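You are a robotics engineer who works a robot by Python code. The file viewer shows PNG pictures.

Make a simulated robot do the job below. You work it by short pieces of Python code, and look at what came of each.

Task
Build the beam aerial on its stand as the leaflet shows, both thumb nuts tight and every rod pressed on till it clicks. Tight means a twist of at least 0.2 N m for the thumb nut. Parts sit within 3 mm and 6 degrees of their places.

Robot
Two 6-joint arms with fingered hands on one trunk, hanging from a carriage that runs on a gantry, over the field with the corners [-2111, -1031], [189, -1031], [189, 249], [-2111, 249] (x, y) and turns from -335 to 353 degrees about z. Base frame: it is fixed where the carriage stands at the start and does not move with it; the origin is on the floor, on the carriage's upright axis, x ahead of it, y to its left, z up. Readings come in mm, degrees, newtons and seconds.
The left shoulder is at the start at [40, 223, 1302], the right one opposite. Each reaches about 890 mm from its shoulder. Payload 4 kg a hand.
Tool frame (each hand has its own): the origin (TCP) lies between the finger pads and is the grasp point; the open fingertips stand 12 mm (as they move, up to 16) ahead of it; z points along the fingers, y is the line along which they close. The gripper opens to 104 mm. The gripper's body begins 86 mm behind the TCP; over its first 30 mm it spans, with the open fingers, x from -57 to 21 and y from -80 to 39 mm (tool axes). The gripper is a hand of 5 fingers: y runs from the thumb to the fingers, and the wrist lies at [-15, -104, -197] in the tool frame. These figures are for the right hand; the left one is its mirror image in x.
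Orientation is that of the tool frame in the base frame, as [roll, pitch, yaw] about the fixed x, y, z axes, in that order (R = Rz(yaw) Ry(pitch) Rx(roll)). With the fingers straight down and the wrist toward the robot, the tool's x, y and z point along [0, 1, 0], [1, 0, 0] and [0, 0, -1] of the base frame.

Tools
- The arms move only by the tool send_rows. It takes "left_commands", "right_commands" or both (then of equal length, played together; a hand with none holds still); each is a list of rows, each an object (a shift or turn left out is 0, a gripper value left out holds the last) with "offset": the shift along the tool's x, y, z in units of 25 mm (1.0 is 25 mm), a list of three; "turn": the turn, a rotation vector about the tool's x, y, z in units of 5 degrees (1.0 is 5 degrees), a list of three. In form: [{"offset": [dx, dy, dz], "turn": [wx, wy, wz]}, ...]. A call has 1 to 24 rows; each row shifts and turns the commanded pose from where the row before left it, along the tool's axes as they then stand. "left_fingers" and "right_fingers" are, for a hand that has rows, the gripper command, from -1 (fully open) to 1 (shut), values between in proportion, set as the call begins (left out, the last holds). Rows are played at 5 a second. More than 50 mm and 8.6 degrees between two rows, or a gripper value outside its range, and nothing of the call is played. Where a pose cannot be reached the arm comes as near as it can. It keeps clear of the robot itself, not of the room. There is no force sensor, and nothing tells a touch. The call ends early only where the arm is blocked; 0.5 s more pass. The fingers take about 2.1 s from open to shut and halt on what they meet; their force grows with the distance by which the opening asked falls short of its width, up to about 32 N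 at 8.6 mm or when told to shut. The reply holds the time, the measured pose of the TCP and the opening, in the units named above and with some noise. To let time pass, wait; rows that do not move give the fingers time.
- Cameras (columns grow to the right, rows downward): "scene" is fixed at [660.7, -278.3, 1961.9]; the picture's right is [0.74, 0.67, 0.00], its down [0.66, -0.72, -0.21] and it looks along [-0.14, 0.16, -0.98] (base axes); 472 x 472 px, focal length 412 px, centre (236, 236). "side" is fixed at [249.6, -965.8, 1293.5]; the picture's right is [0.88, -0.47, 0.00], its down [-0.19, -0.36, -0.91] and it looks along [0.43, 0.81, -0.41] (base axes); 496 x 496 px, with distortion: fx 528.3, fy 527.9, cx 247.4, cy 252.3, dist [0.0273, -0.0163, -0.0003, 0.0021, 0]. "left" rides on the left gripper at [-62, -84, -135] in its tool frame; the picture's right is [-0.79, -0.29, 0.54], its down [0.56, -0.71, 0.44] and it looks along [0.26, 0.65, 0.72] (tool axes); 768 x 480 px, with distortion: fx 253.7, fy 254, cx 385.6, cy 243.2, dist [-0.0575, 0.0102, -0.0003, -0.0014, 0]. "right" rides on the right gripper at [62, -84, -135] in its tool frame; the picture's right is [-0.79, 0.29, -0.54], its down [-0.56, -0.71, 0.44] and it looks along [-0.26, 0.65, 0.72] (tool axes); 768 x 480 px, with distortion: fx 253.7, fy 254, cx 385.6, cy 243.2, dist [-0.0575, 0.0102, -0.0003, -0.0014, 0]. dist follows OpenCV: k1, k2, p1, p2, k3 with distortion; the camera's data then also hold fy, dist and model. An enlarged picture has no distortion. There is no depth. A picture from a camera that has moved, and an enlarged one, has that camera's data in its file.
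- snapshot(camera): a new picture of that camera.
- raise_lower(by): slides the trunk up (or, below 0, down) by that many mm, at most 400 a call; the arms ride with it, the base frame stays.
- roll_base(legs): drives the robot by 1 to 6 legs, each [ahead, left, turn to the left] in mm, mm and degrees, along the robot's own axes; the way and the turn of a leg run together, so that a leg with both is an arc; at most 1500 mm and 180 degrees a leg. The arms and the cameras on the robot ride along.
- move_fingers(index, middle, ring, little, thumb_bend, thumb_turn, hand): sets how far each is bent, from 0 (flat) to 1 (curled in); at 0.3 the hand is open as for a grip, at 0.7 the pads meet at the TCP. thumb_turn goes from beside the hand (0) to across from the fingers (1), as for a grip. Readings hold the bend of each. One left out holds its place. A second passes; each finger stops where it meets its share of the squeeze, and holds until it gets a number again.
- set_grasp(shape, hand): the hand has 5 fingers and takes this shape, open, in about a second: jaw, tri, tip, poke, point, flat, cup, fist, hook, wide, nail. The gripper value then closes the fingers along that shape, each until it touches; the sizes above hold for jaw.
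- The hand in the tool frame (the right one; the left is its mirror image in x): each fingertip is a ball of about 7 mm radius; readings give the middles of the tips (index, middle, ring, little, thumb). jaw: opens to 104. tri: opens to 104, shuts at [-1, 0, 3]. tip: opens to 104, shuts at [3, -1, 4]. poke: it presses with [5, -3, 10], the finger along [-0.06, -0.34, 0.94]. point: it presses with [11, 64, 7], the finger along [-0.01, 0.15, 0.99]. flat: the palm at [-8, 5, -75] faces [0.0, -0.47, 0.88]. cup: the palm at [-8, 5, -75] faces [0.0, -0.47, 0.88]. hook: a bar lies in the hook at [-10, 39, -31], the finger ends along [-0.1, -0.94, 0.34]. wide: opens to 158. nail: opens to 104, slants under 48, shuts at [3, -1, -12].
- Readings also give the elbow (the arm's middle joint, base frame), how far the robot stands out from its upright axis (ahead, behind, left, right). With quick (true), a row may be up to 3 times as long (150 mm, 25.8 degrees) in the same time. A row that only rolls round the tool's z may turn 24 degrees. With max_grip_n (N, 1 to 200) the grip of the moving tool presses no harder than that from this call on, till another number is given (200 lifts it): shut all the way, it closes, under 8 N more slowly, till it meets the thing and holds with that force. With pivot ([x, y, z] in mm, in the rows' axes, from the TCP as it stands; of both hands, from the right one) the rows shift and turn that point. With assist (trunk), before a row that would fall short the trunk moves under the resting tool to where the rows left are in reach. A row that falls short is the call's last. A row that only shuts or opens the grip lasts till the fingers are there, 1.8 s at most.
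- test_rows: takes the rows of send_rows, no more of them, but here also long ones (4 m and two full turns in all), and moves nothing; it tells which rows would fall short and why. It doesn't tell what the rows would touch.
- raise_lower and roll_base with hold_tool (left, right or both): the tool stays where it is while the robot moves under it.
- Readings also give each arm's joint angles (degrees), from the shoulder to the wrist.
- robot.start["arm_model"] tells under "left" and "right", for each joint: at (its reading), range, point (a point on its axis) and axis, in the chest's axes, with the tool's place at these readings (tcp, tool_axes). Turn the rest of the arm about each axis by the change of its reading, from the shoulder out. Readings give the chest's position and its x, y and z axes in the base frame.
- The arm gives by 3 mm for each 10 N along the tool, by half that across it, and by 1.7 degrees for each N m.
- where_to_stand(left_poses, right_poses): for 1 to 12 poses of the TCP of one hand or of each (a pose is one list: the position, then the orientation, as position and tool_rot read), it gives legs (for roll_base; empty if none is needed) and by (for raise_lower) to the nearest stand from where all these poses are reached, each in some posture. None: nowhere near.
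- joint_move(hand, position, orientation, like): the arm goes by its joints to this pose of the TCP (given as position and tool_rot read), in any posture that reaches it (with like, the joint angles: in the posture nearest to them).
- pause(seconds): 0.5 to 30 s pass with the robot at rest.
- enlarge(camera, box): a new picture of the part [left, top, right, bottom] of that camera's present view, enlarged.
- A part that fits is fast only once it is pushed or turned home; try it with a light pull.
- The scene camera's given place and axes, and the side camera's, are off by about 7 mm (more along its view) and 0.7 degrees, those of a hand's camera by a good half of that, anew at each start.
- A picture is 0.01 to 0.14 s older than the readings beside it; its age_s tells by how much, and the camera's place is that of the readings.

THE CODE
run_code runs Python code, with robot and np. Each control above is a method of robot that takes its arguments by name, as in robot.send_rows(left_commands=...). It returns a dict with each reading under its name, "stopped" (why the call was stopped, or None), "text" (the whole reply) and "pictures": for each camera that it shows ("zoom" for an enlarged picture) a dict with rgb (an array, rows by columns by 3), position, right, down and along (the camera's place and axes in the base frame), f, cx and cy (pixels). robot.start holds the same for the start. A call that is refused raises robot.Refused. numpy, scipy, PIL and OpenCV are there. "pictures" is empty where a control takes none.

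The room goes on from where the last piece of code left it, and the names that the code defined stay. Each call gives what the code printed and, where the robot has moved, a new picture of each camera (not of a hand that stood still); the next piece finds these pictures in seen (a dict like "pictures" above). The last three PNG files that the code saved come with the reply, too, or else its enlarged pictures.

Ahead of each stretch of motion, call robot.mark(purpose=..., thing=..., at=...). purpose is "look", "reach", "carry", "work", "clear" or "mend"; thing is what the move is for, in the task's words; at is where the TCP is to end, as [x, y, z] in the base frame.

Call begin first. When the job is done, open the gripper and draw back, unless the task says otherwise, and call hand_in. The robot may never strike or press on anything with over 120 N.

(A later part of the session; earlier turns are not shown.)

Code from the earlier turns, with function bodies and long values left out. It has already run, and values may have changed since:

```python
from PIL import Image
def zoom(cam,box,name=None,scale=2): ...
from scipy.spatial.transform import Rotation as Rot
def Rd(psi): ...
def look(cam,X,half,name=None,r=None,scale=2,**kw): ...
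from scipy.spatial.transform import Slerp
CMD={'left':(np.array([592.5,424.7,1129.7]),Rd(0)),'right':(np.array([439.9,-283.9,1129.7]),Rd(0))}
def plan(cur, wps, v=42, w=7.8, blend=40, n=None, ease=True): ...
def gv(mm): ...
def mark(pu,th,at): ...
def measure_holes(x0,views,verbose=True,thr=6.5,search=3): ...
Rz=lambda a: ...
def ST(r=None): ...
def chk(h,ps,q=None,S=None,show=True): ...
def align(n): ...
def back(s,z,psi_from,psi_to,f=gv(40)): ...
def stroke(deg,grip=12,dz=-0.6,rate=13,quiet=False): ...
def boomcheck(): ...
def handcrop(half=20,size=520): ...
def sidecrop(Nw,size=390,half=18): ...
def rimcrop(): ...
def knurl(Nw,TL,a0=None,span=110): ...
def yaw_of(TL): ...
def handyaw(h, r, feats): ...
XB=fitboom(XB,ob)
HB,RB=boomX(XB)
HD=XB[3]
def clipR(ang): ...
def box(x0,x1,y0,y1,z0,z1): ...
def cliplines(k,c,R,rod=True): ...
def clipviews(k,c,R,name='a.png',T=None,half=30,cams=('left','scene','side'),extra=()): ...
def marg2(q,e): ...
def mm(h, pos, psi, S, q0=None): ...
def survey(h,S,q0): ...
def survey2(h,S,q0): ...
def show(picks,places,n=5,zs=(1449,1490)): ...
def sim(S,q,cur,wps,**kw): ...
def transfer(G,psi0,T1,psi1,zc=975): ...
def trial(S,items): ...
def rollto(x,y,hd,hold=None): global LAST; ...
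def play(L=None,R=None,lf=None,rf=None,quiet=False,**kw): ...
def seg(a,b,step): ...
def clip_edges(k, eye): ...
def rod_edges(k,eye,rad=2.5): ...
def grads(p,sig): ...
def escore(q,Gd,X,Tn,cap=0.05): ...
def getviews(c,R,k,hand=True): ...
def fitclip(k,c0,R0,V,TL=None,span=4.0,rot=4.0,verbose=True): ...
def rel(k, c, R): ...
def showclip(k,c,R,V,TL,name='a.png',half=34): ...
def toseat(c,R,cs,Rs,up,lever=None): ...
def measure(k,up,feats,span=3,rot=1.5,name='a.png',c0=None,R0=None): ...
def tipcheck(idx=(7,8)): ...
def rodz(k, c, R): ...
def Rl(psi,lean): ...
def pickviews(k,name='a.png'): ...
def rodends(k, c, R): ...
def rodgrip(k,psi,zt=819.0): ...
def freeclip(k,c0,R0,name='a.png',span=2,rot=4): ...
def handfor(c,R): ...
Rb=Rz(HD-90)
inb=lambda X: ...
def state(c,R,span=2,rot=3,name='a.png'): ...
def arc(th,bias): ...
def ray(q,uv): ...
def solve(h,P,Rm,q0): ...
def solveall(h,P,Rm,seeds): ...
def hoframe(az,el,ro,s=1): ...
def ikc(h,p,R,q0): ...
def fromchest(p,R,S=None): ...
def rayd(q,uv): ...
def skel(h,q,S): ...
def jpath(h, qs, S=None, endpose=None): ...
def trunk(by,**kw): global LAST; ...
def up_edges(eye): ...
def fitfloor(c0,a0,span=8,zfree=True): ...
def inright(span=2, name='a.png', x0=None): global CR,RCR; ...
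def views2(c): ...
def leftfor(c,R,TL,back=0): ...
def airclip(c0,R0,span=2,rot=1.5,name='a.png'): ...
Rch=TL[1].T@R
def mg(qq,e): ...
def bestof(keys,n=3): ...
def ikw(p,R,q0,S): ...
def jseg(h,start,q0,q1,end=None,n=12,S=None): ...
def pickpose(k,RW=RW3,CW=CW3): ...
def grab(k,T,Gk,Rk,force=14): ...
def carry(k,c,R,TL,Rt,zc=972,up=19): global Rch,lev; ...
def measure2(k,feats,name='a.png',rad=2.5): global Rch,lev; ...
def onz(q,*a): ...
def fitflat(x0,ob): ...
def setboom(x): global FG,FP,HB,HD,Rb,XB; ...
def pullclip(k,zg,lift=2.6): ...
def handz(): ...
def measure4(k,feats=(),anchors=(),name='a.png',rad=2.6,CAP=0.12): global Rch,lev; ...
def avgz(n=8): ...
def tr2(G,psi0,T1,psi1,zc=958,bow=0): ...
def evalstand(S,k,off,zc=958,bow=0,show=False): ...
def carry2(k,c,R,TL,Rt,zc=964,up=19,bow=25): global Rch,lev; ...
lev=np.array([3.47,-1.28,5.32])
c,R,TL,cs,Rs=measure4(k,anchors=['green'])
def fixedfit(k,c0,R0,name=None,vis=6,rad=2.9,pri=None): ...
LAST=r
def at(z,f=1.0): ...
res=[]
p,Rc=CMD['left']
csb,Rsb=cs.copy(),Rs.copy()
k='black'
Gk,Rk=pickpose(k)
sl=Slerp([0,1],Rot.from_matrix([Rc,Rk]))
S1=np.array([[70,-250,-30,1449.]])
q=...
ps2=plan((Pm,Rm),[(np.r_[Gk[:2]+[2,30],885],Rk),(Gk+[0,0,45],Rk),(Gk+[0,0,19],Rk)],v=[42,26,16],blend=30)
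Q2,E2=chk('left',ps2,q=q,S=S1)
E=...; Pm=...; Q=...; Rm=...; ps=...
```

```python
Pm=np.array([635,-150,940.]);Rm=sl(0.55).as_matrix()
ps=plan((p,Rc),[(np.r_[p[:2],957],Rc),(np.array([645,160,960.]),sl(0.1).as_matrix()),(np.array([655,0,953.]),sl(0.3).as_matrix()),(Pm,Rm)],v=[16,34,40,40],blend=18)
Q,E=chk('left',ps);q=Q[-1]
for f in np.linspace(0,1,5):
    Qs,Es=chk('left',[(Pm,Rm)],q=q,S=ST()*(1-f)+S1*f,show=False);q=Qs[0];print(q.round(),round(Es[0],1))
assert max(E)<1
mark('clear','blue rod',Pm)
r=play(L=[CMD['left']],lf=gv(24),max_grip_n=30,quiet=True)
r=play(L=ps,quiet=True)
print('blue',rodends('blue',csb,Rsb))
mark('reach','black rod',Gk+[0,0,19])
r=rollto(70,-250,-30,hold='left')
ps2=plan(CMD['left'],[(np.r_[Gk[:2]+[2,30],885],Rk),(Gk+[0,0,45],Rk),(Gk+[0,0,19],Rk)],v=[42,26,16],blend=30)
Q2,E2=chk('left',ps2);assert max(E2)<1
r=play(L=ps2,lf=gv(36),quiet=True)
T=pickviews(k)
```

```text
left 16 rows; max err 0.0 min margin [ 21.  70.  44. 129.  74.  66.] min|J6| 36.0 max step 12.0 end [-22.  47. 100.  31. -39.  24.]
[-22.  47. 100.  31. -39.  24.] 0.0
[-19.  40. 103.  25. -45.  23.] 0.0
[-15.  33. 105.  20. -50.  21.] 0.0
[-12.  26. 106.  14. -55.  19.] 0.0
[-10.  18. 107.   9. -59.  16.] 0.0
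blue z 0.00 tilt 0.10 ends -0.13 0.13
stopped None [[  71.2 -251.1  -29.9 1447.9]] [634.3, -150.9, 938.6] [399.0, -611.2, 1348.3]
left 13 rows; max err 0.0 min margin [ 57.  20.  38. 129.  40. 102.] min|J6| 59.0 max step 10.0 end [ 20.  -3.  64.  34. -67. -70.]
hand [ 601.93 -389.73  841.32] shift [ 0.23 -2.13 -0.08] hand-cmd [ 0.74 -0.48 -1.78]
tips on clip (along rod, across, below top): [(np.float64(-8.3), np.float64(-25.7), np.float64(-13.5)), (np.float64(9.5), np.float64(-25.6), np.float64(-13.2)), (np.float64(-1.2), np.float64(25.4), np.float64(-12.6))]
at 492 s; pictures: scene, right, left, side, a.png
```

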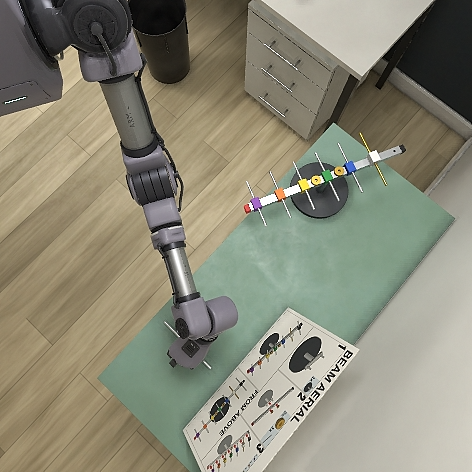

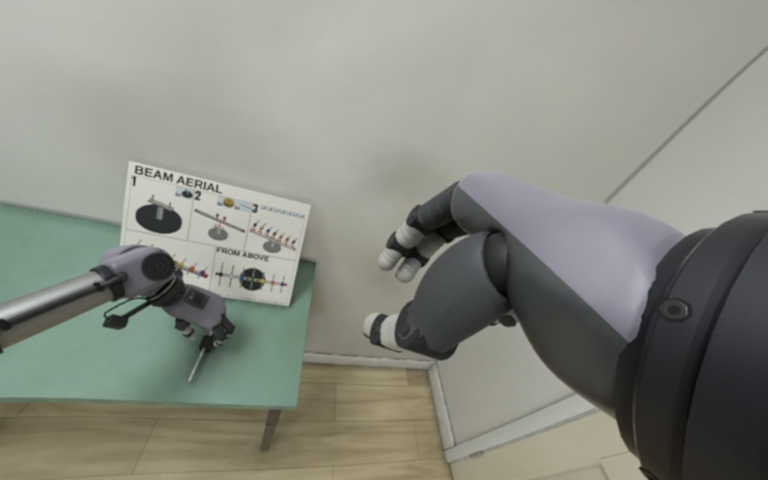

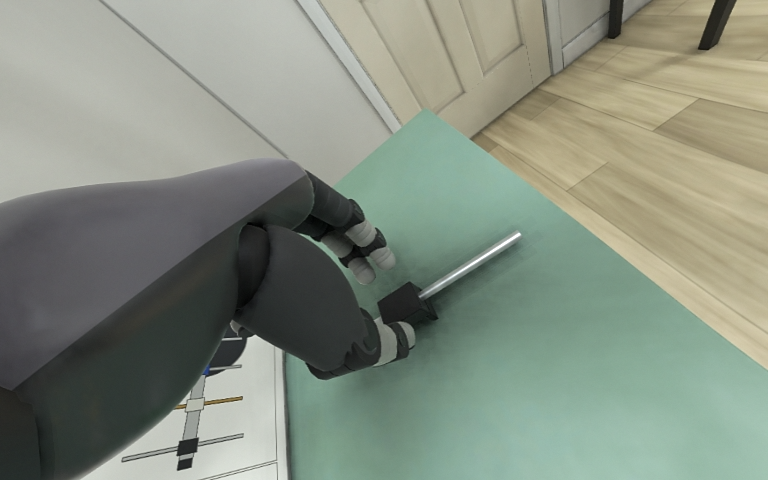

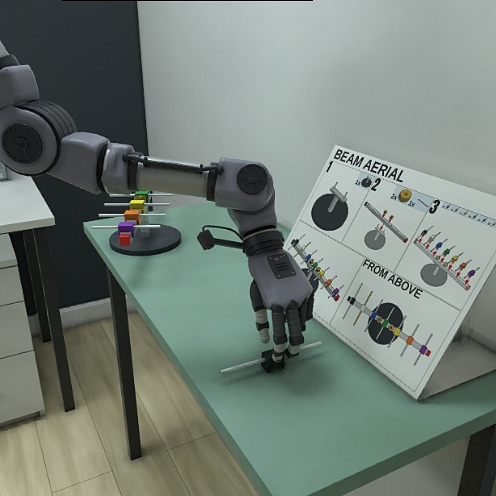

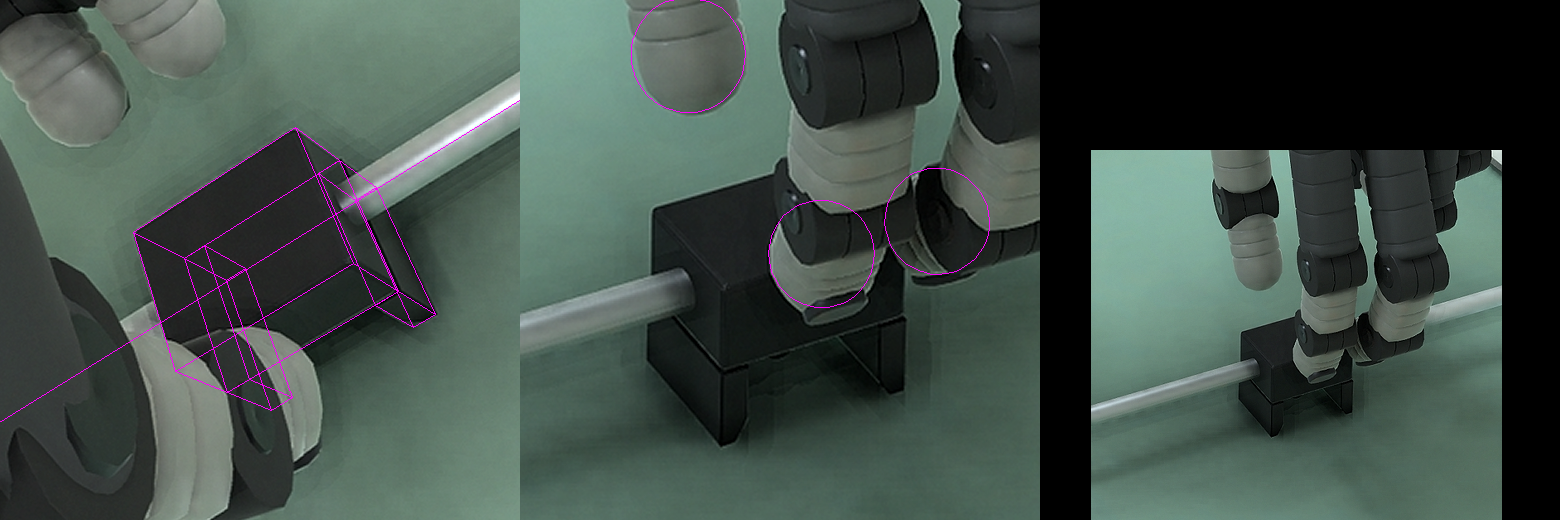

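```python
ob=measure_holes(XB,[('scene',[0],30)],search=3,verbose=True)
_=fixedfit('blue',HB[2]+[0,0,7],Rb,vis=None)
mark('reach','black rod',Gk)
c,R,TL=grab(k,T,Gk+[0,0,0.5],Rk,force=11)
print(LAST['left_finger_gap'],LAST['left_bend'])
```

```text
scene 0 [ 0.  -0.5] 10.6 [-0.1   0.15  0.  ]
blue 143.8 origin [-0.33  0.41 -0.71] peg [-0.16  0.33] turn [-0.32 -0.66 -0.14]
blue 143.8 origin [-0.32  0.34 -0.55] peg [-0.12  0.34] turn [ 0.   -0.77 -0.18]
blue 143.8 origin [-0.32  0.34 -0.56] peg [-0.12  0.34] turn [-0.   -0.76 -0.17]
left pos [ 601.9 -386.9  826.8] err [1.45 1.87 0.42] rerr [ 0.1 -0.  -0. ] gap 17.1 q [ 22.  -2.  58.  36. -64. -73.]
stopped None t 494.9 chest [71.2, -250.9, 1447.9]
score 295.0 hand shift [-1.65 -1.25 -0.45]
in tool [2.35 0.06 7.49] rot in tool [ 3.5   0.86 -0.3 ] tips [array([-10.4, -15. ,   4.4]), array([  7.3, -15. ,   4.2]), array([-2.7, 16.9,  3.8])]
17.1 [0.64, 0.64, 0.99, 0.99, 0.62, 1.0]
at 495 s; pictures: scene, left, side, a.png
```

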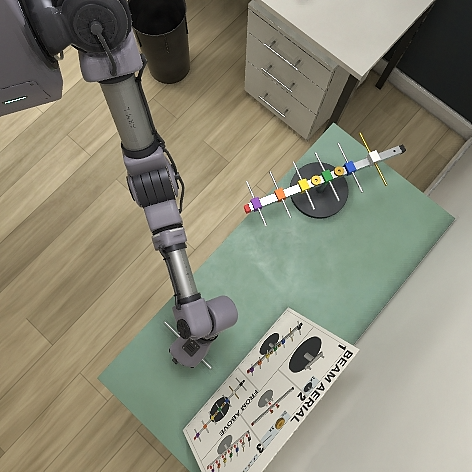

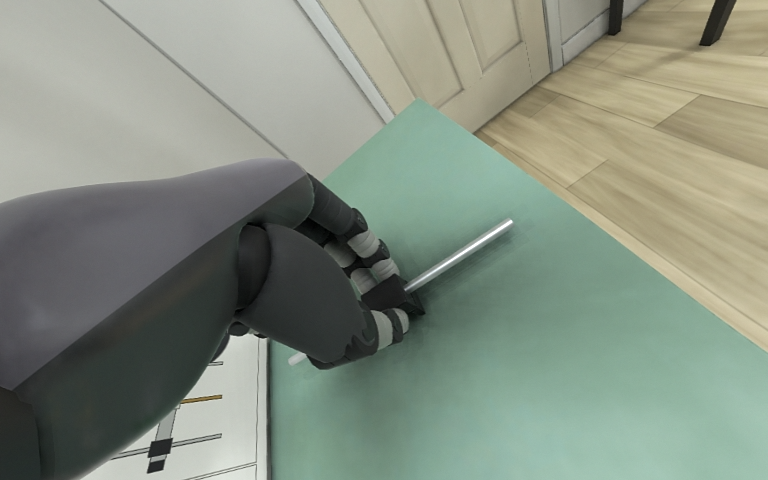

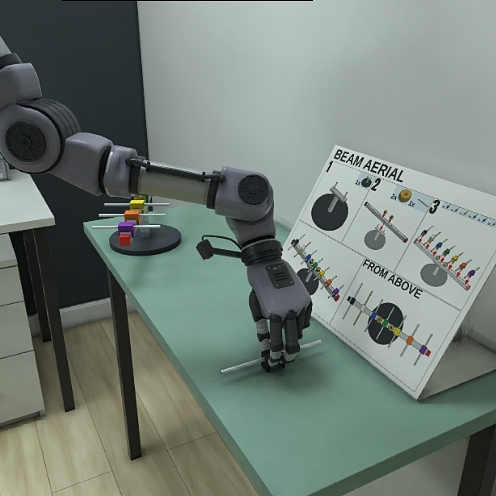

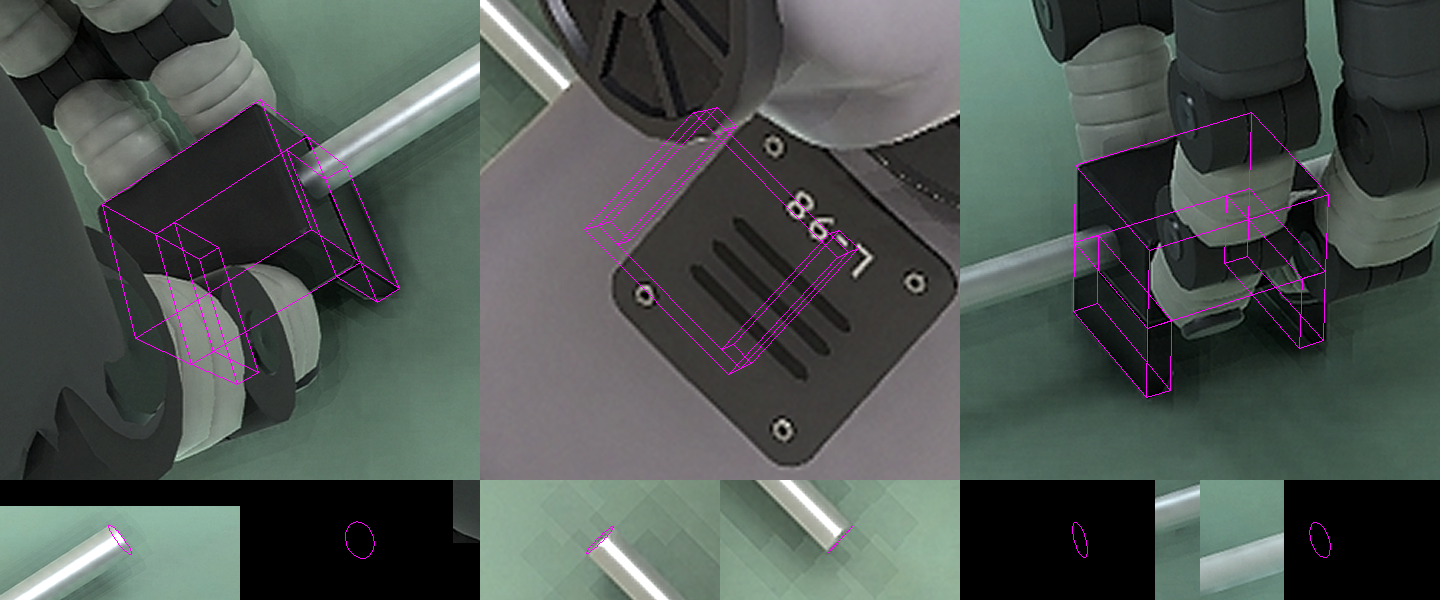

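```python
ps=carry2(k,c,R,TL,Rz(HD+90),zc=968,bow=28)
Q,E=chk('left',ps);print(ps[-1],len(ps))
assert max(E)<1
lev0=lev.copy();Rch0=Rch.copy()
box=[335,255,455,345];p0_=zoom('left',box)['rgb']
mark('carry','black rod',ps[-1][0])
r=play(L=ps[:2],quiet=True)
p1_=zoom('left',box)['rgb'];Image.fromarray(np.hstack([p0_,p1_])).save('a.png');print(r['left_finger_gap'],r['left_fingertips'])
```

```text
left 27 rows; max err 0.0 min margin [ 27.  20.  40. 129.  42.  62.] min|J6| 46.0 max step 13.0 end [-21.  59.  60.  22. -47.  95.]
(array([678.49, 367.11, 942.81]), array([[-0.89,  0.45,  0.04],
       [ 0.45,  0.89,  0.05],
       [-0.01,  0.06, -1.  ]])) 27
16.9 [[-8.0, 15.4, 4.2], [9.7, 15.3, 4.1], [27.2, -4.6, -65.1], [42.0, -7.7, -69.4], [-0.5, -16.6, 2.7]]
at 496 s; pictures: scene, left, side, a.png
```

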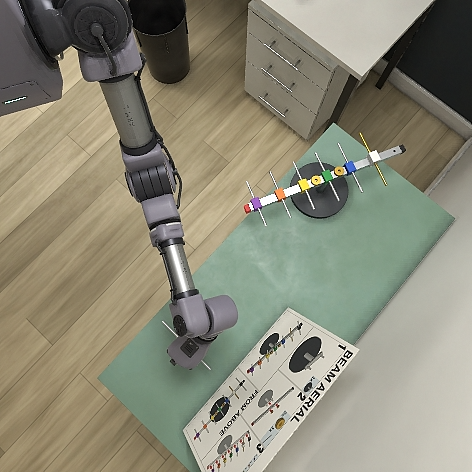

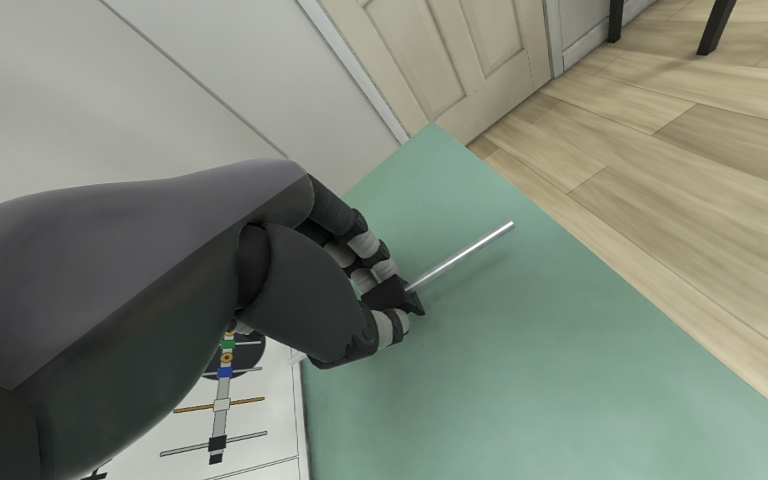

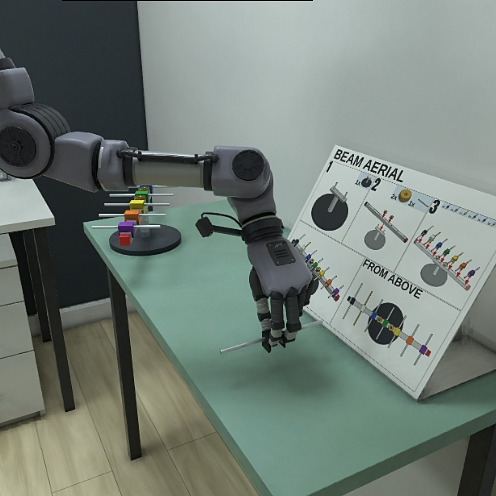

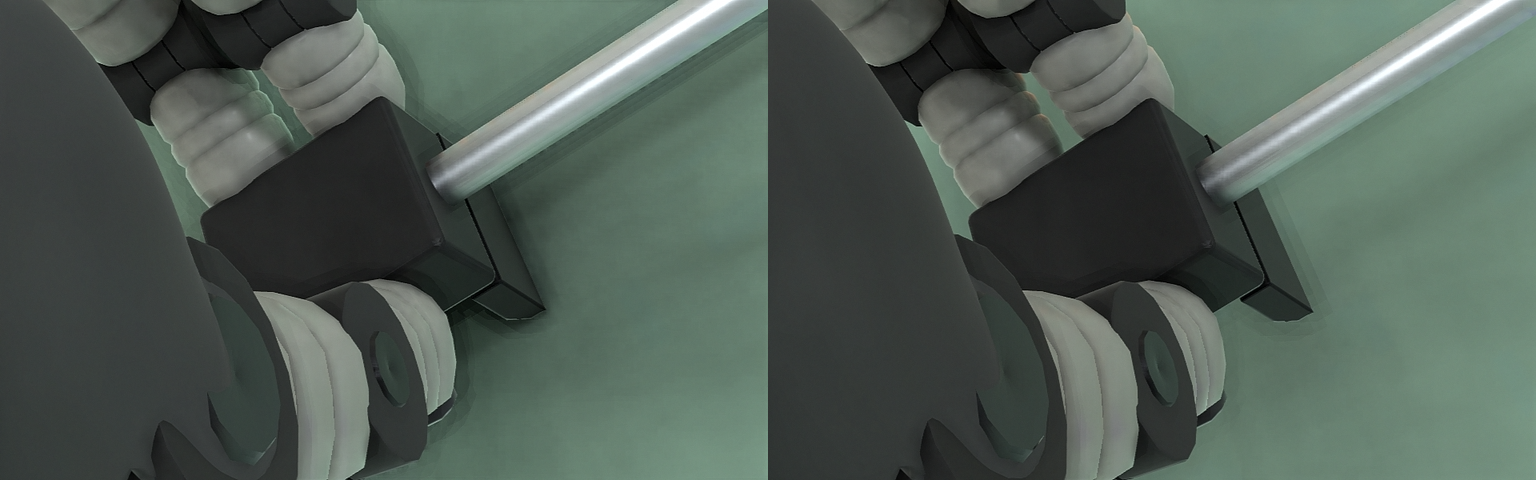

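```python
r=play(L=ps[2:],quiet=True)
p1_=zoom('left',box)['rgb'];print(r['left_finger_gap'])
c,R,TL,cs,Rs=measure4(k,anchors=['blue'],rad=2.9,name='b.png')
cf,Rf=fixedfit(k,cs+[0,0,19],Rs,'a.png')
```

```text
16.3
score 252 holes 0 hand shift [ 1.5  0.9 -0.9] in-hand change [ 0.1 -0.1  0.3  1.  -0.3 -0.1]
black origin [-1.05  2.88 17.74] peg tip [-1.04  2.57] turn [-1.17 -0.04 -0.09]
in tool [ 2.48 -0.04  7.78] hand-cmd [ 0.44  3.11 -0.95] tips [[9.4, 18.0, 29.4], [-8.3, 18.0, 29.2], [1.7, -14.0, 28.9]]
Traceback (most recent call last):
  File "code216", line 3, in <module>
    c,R,TL,cs,Rs=measure4(k,anchors=['blue'],rad=2.9,name='b.png')
                 ~~~~~~~~^^^^^^^^^^^^^^^^^^^^^^^^^^^^^^^^^^^^^^^^^
  File "code180", line 47, in measure4
    print('in tool',lev,'hand-cmd',TL[0]-CMD['left'][0],'tips',[(Rb.T@(t[i]-HB[HOLE[k]])).round(1).tolist() for i in(0,1,4)]);showclip(k,c,R,V,TL,name)
                                                                                                                              ~~~~~~~~^^^^^^^^^^^^^^^^^
  File "code80", line 7, in showclip
    q=toolcam(p,'left',TL) if cam=='left' else corr(p,CAL[cam]);L=cliplines(k,c,R,rod=False)+[circ(HB[HOLE[k]],3.25)]
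                                                                  ~~~~~~~~~^^^^^^^^^^^^^^^^^
  File "code70", line 5, in cliplines
    L=box(-D['hx'],D['hx'],-D['hy'],D['hy'],D['bot']+dz,top+dz)
TypeError: 'list' object is not callable
at 502 s; pictures: scene, left, side, 1951_zoom.png, 1953_zoom.png, 1955_zoom.png
```

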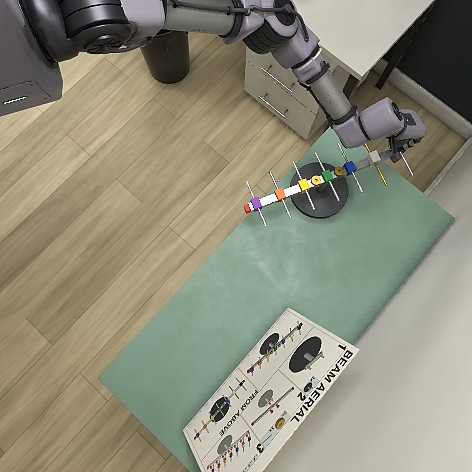

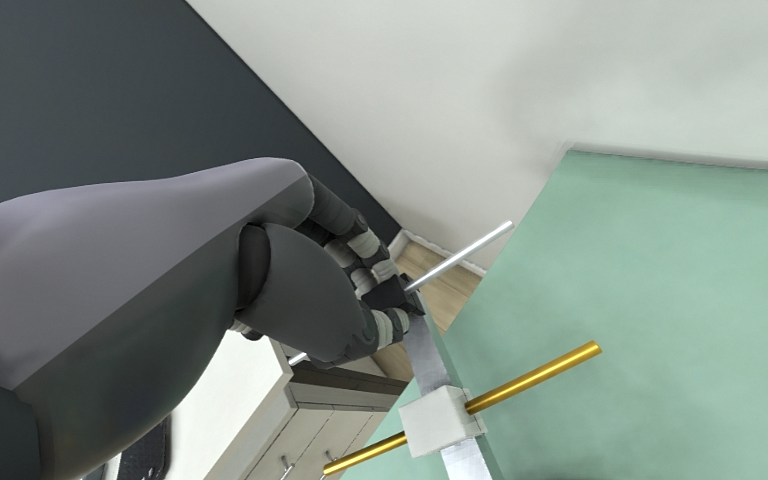

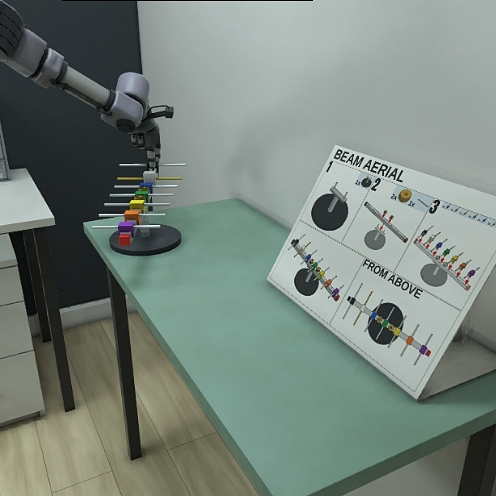

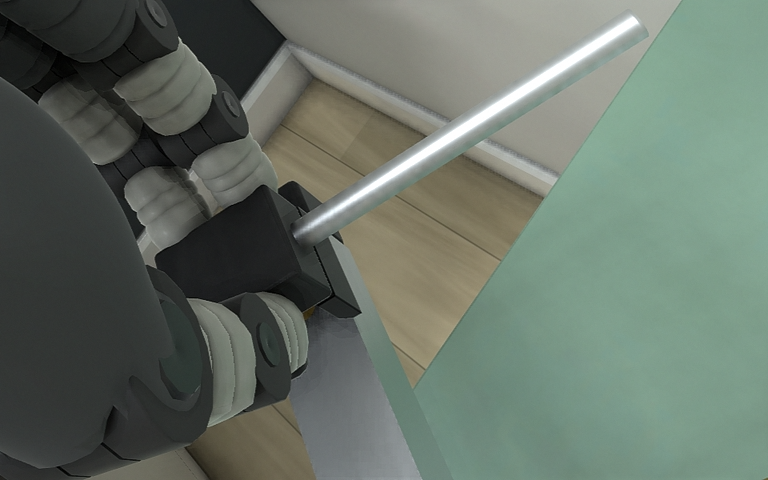

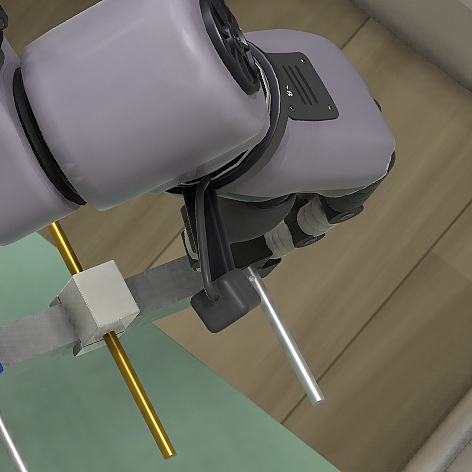

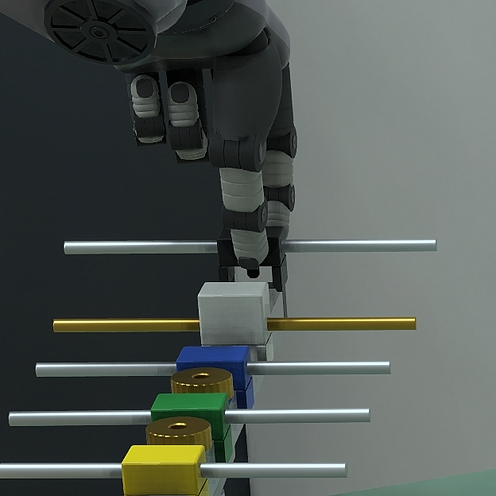

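```python
import linecache,re
src=None
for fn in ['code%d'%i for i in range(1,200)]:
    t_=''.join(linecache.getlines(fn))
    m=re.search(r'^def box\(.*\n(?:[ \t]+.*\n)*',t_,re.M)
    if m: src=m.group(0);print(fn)
print(src)
if src: exec(src)
else:
    def box(x0,x1,y0,y1,z0,z1):
        L=[np.array([[x0,y0,z],[x1,y0,z],[x1,y1,z],[x0,y1,z],[x0,y0,z]],float) for z in(z0,z1)]
        return L+[np.array([[x,y,z0],[x,y,z1]],float) for x in(x0,x1) for y in(y0,y1)]
lev=lev0.copy()
c,R,TL,cs,Rs=measure4(k,anchors=['white'],rad=2.9,name='b.png')
cf,Rf=fixedfit(k,cs+[0,0,18]+2*Rb[:,1],Rs,'a.png')
_=fixedfit('white',HB[1]+[0,0,7],Rb,vis=None)
```

```text
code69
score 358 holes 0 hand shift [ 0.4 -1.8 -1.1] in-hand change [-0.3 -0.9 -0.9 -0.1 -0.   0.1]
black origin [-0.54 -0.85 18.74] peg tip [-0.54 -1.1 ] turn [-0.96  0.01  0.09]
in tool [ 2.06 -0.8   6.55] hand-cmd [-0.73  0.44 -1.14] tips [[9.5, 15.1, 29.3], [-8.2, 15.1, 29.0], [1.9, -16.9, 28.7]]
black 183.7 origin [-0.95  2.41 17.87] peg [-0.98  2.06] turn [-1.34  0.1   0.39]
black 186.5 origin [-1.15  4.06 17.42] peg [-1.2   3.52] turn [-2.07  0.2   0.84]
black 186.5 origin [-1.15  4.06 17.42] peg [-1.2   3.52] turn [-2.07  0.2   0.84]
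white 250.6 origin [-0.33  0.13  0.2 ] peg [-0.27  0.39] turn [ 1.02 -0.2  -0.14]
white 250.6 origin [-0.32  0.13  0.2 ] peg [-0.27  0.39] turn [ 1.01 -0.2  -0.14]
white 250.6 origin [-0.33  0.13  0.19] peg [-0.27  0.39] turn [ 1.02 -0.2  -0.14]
at 502 s; pictures: b.png, a.png
```

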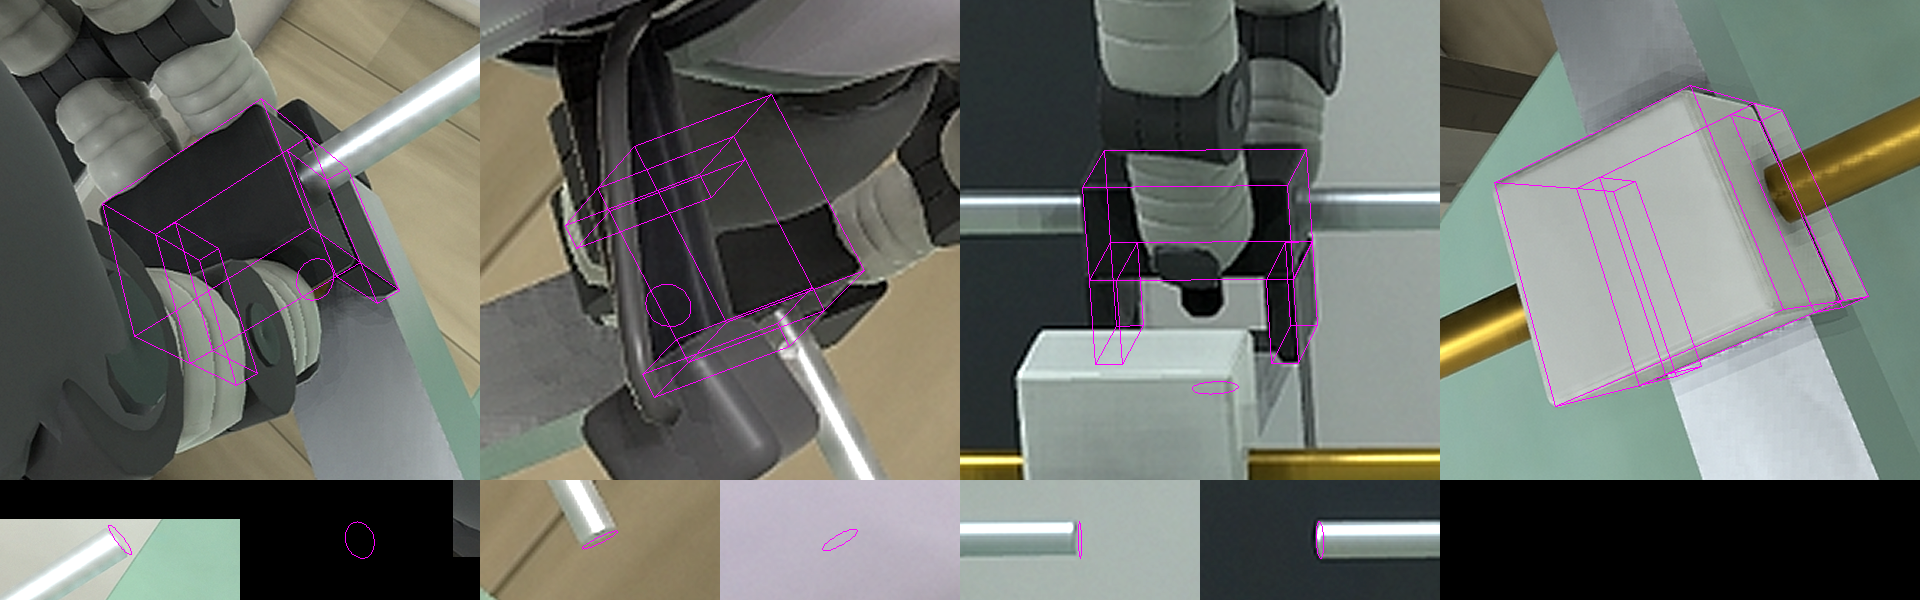

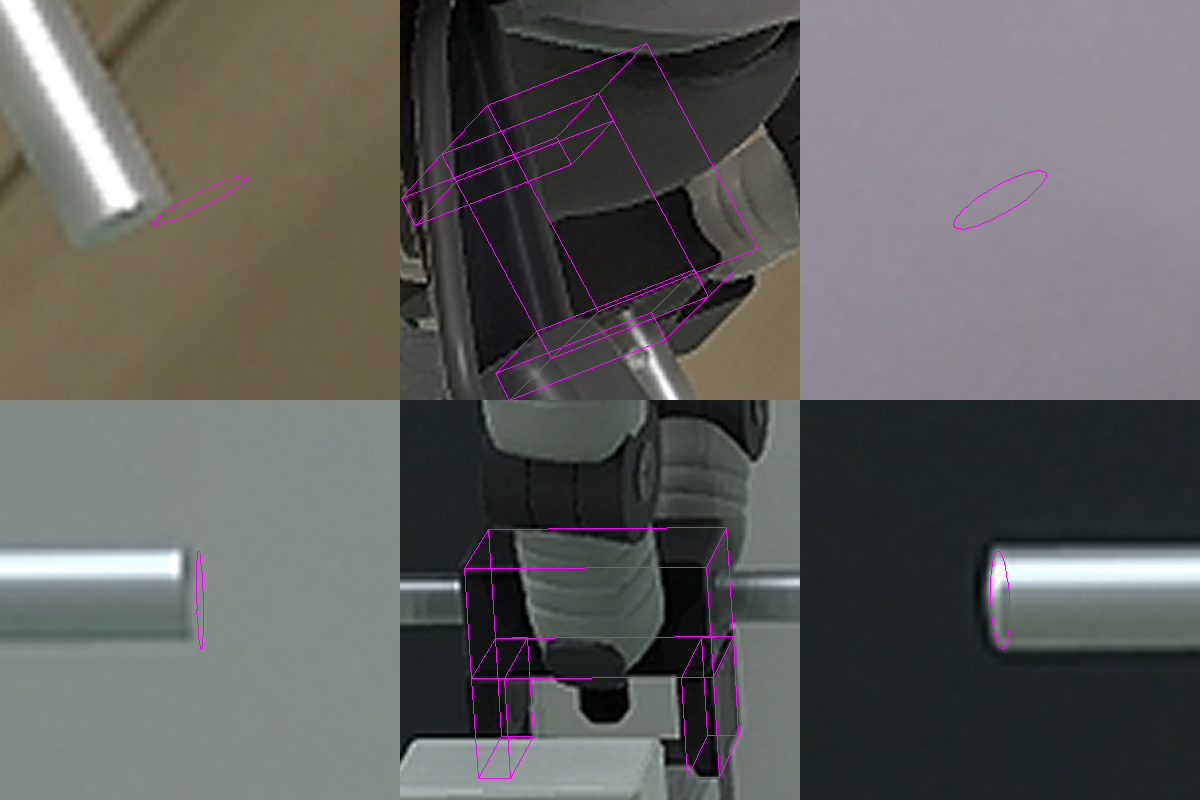

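```python
cf,Rf=fixedfit(k,c,R)
ps=[toseat(c,R,cs,Rs,u,lever=lev) for u in (17,14.5,12.3,10.5)]
mark('carry','black rod',ps[-1][0])
r=play(L=ps,quiet=True)
c,R,TL,cs,Rs=measure4(k,anchors=['white'],rad=2.9,name='b.png')
cf,Rf=fixedfit(k,c,R,'a.png')
```

```text
black 188.7 origin [-0.46 -1.16 18.78] peg [-0.47 -1.62] turn [-1.78  0.07  0.4 ]
black 188.7 origin [-0.42 -1.25 18.82] peg [-0.44 -1.68] turn [-1.65  0.08  0.48]
black 188.7 origin [-0.43 -1.24 18.81] peg [-0.45 -1.68] turn [-1.66  0.08  0.48]
score 354 holes 0 hand shift [ 0.6 -0.3 -0.8] in-hand change [ 0.2  0.1  0.2 -0.5 -0.5 -0.2]
black origin [ 1.19  0.09 10.26] peg tip [1.01 0.25] turn [ 0.61  0.71 -0.02]
in tool [ 2.22 -0.66  6.78] hand-cmd [ 0.47 -0.23 -1.16] tips [[11.4, 15.8, 21.3], [-6.3, 15.8, 21.1], [3.8, -16.1, 20.1]]
black 191.5 origin [ 1.24 -0.36 10.47] peg [ 1.03 -1.3 ] turn [-3.56  0.85  0.53]
black 191.5 origin [ 1.24 -0.37 10.47] peg [ 1.02 -1.3 ] turn [-3.55  0.85  0.53]
black 191.5 origin [ 1.24 -0.36 10.47] peg [ 1.03 -1.29] turn [-3.56  0.85  0.53]
at 503 s; pictures: scene, left, side, b.png, a.png
```

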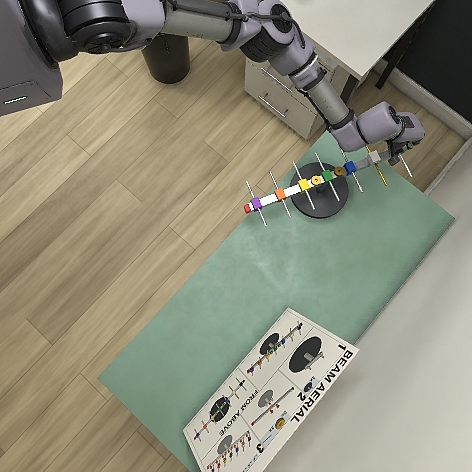

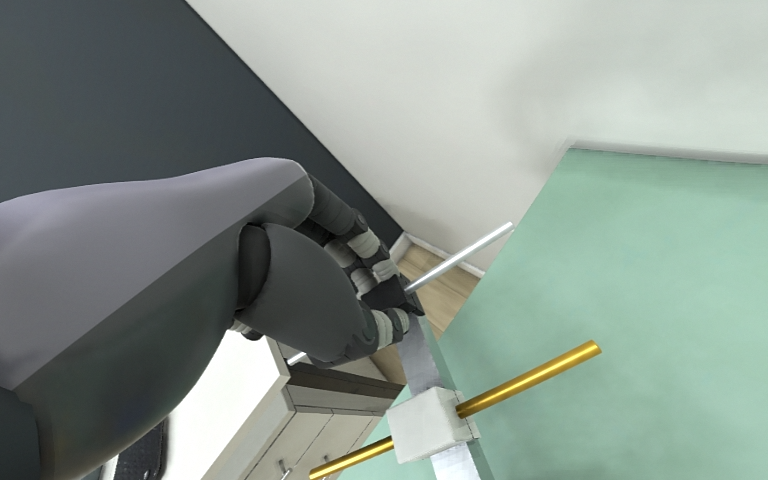

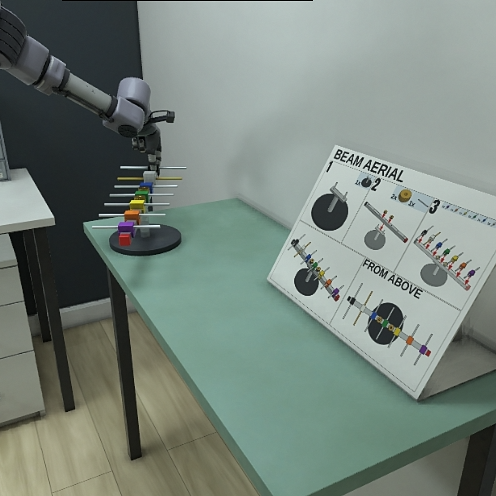

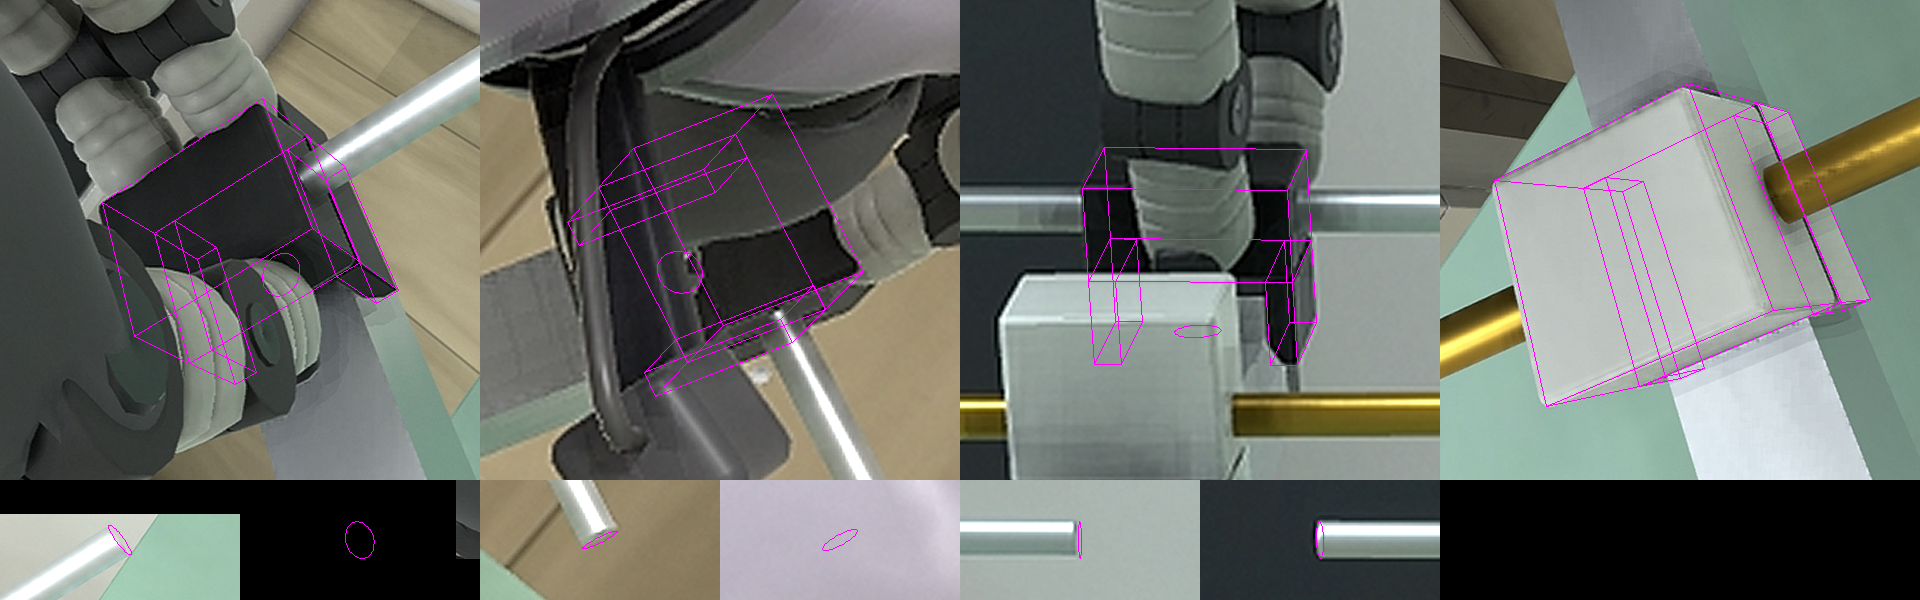

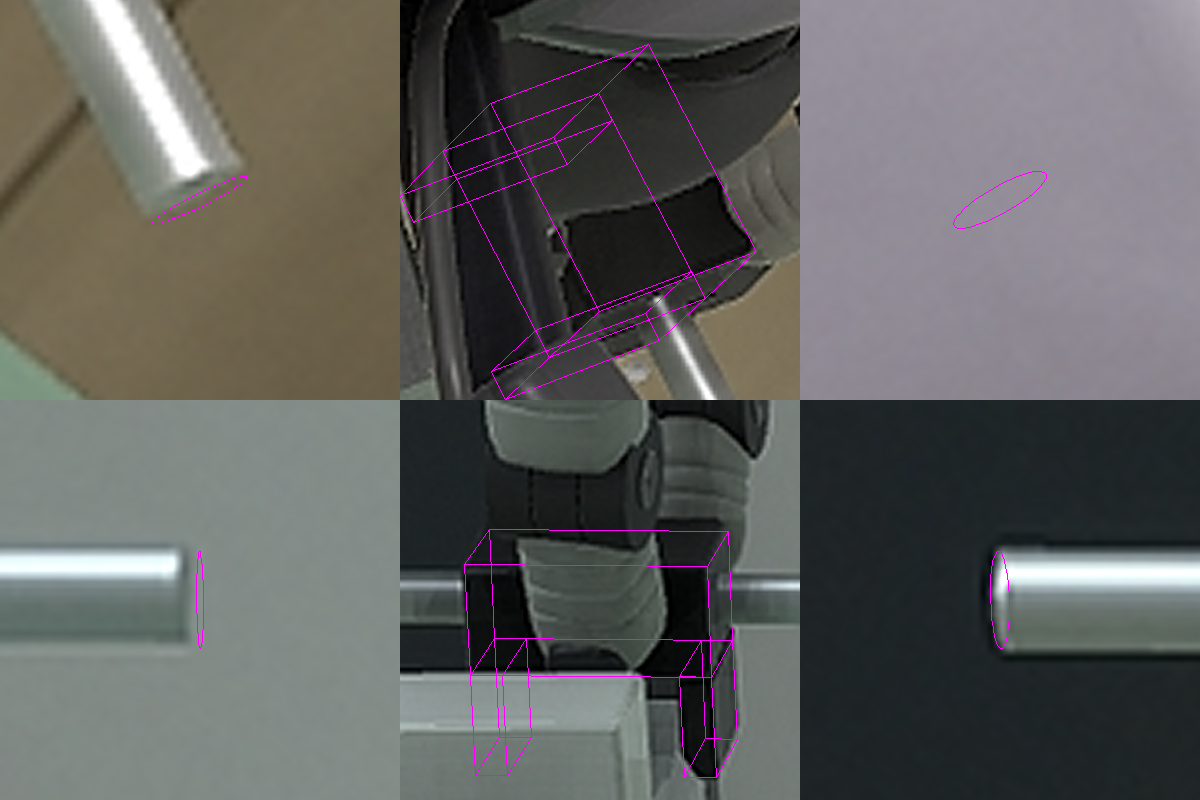

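```python
p,Rc=CMD['left']
sh=Rb@np.array([-1.0,0.1,0])
ps=[(p+sh+[0,0,-dz],Rc) for dz in (0.4,2.2,4.2,6.0,7.6)]
mark('carry','black rod',ps[-1][0])
r=play(L=ps,quiet=True)
c,R,TL,cs,Rs=measure4(k,anchors=['white'],rad=2.9)
print(rodends(k,cs,Rs),'white',rodends('white',HB[1]+[0,0,7],Rb))
```

```text
score 335 holes 0 hand shift [-0.1  0.6 -3. ] in-hand change [ 0.2 -0.5 -0.6  0.1  0.5  0.3]
black origin [-0.13  0.46  1.91] peg tip [-0.19  0.54] turn [0.31 0.22 0.27]
in tool [ 2.37 -1.18  6.2 ] hand-cmd [ 0.71  0.6  -2.46] tips [[9.2, 15.6, 12.6], [-7.4, 16.8, 12.1], [2.6, -15.2, 11.3]]
z 2.90 tilt -0.60 ends 3.82 1.98 white z 0.00 tilt 0.20 ends -0.29 0.29
at 504 s; pictures: scene, left, side, a.png
```

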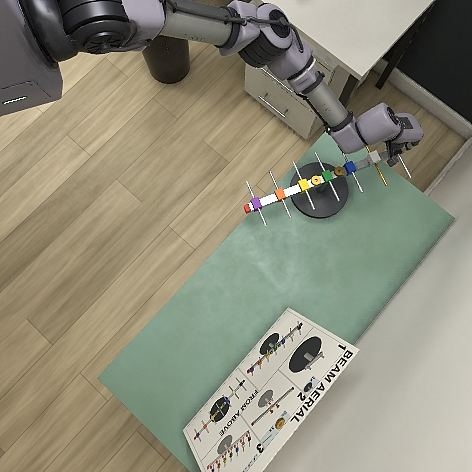

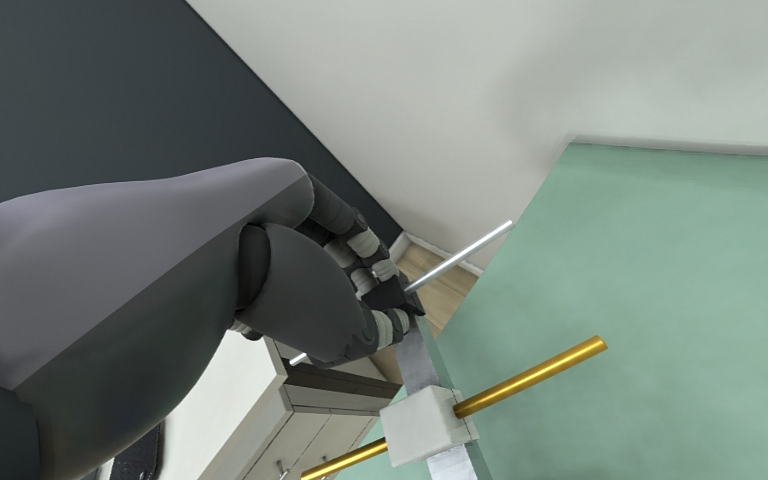

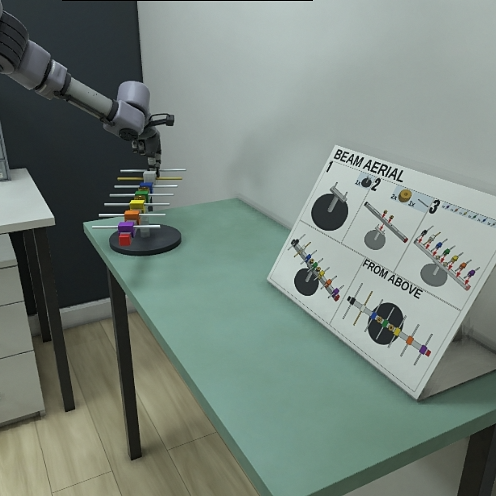

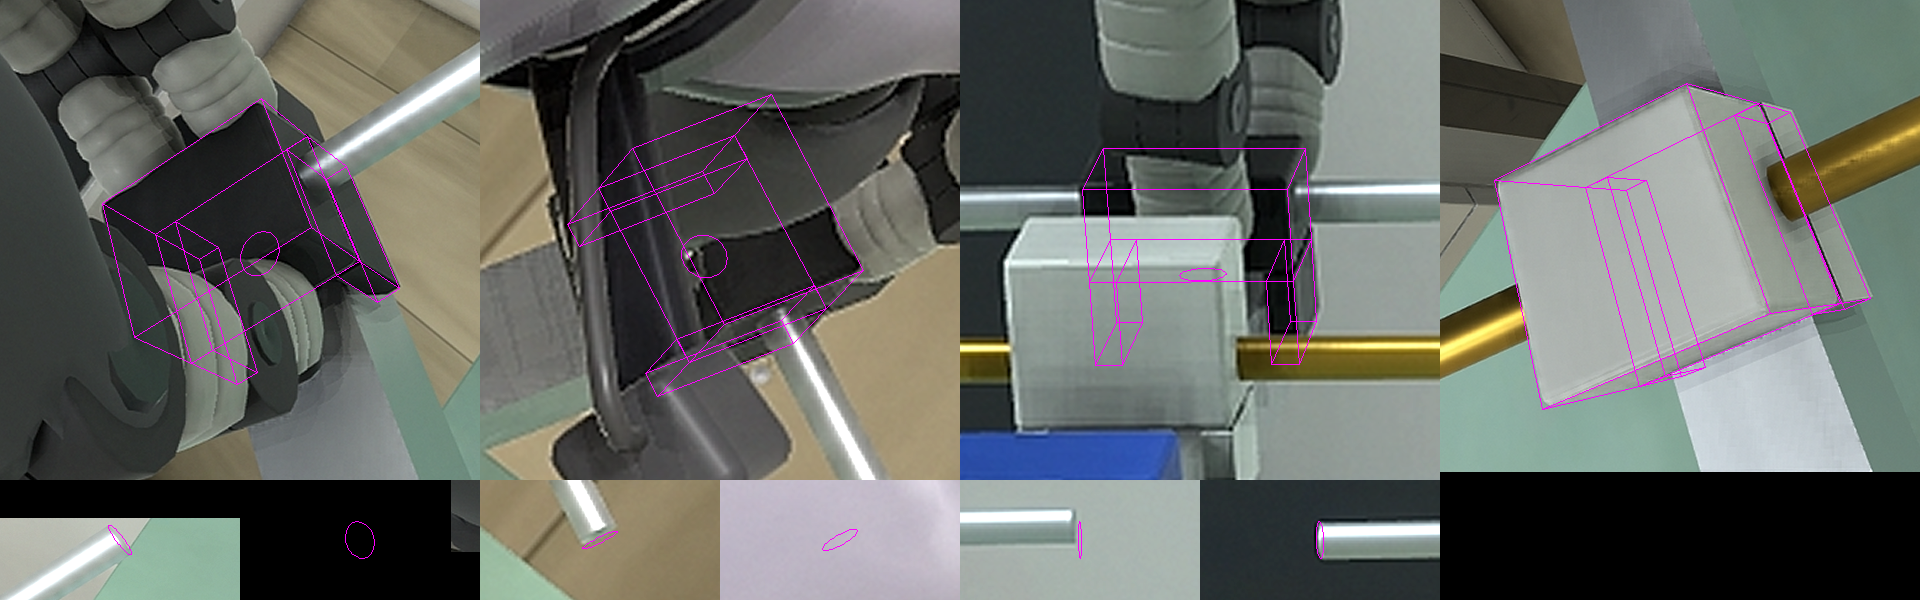

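```python
p,Rc=CMD['left'];R1=Rd(HD);sl=Slerp([0,1],Rot.from_matrix([Rc,R1]))
mark('clear','black rod',[p[0],p[1],943])
r=play(L=[CMD['left']],lf=gv(29),max_grip_n=30,quiet=True)
s_=rodends(k,cs,Rs);print('released',s_)
zr=float(s_.split()[1]);assert zr<2.0
Pxy=cs-R1@np.array([1.5,0,0])+0.6*Rb[:,1]-0.6*Rb[:,0]
def at(z,f=1.0): return (np.r_[(p*(1-f)+Pxy*f)[:2],z],sl(f).as_matrix())
r=play(L=[at(933,0.1),at(939.5,0.5),at(943)],quiet=True)
print(r['left_position'],rodends(k,cs,Rs),'white',rodends('white',HB[1]+[0,0,7],Rb))
mark('work','black rod',at(931)[0])
r=play(L=[at(z) for z in (943,943,941.5,938.5,935.5,933,931)],lf=gv(3),quiet=True)
print(r['left_position'],r['left_fingertips'],'pressed',rodends(k,cs,Rs),rodends(k,cs,Rs),'white',rodends('white',HB[1]+[0,0,7],Rb),'purple',rodends('purple',HB[8]+[0,0,7],Rb))
_=look('side',cs,36,'b.png')
pz=zoom('left',[345,245,465,365]);Image.fromarray(pz['rgb']).save('a.png')
```

```text
released z 1.40 tilt 0.10 ends 1.25 1.55
[678.3, 370.9, 943.8] z 1.30 tilt 0.10 ends 1.15 1.45 white z 0.10 tilt 0.10 ends -0.04 0.24
[680.5, 370.4, 935.1] [[-6.4, 8.6, 4.3], [10.7, 7.8, 3.5], [26.0, -7.2, -54.6], [42.3, -10.5, -61.4], [1.3, -10.5, 2.9]] pressed z -0.10 tilt 0.20 ends -0.41 0.21 z -0.10 tilt 0.20 ends -0.41 0.21 white z 0.10 tilt 0.10 ends -0.04 0.24 purple z -0.30 tilt 0.30 ends -0.65 0.05
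at 509 s; pictures: scene, left, side, b.png, a.png
```

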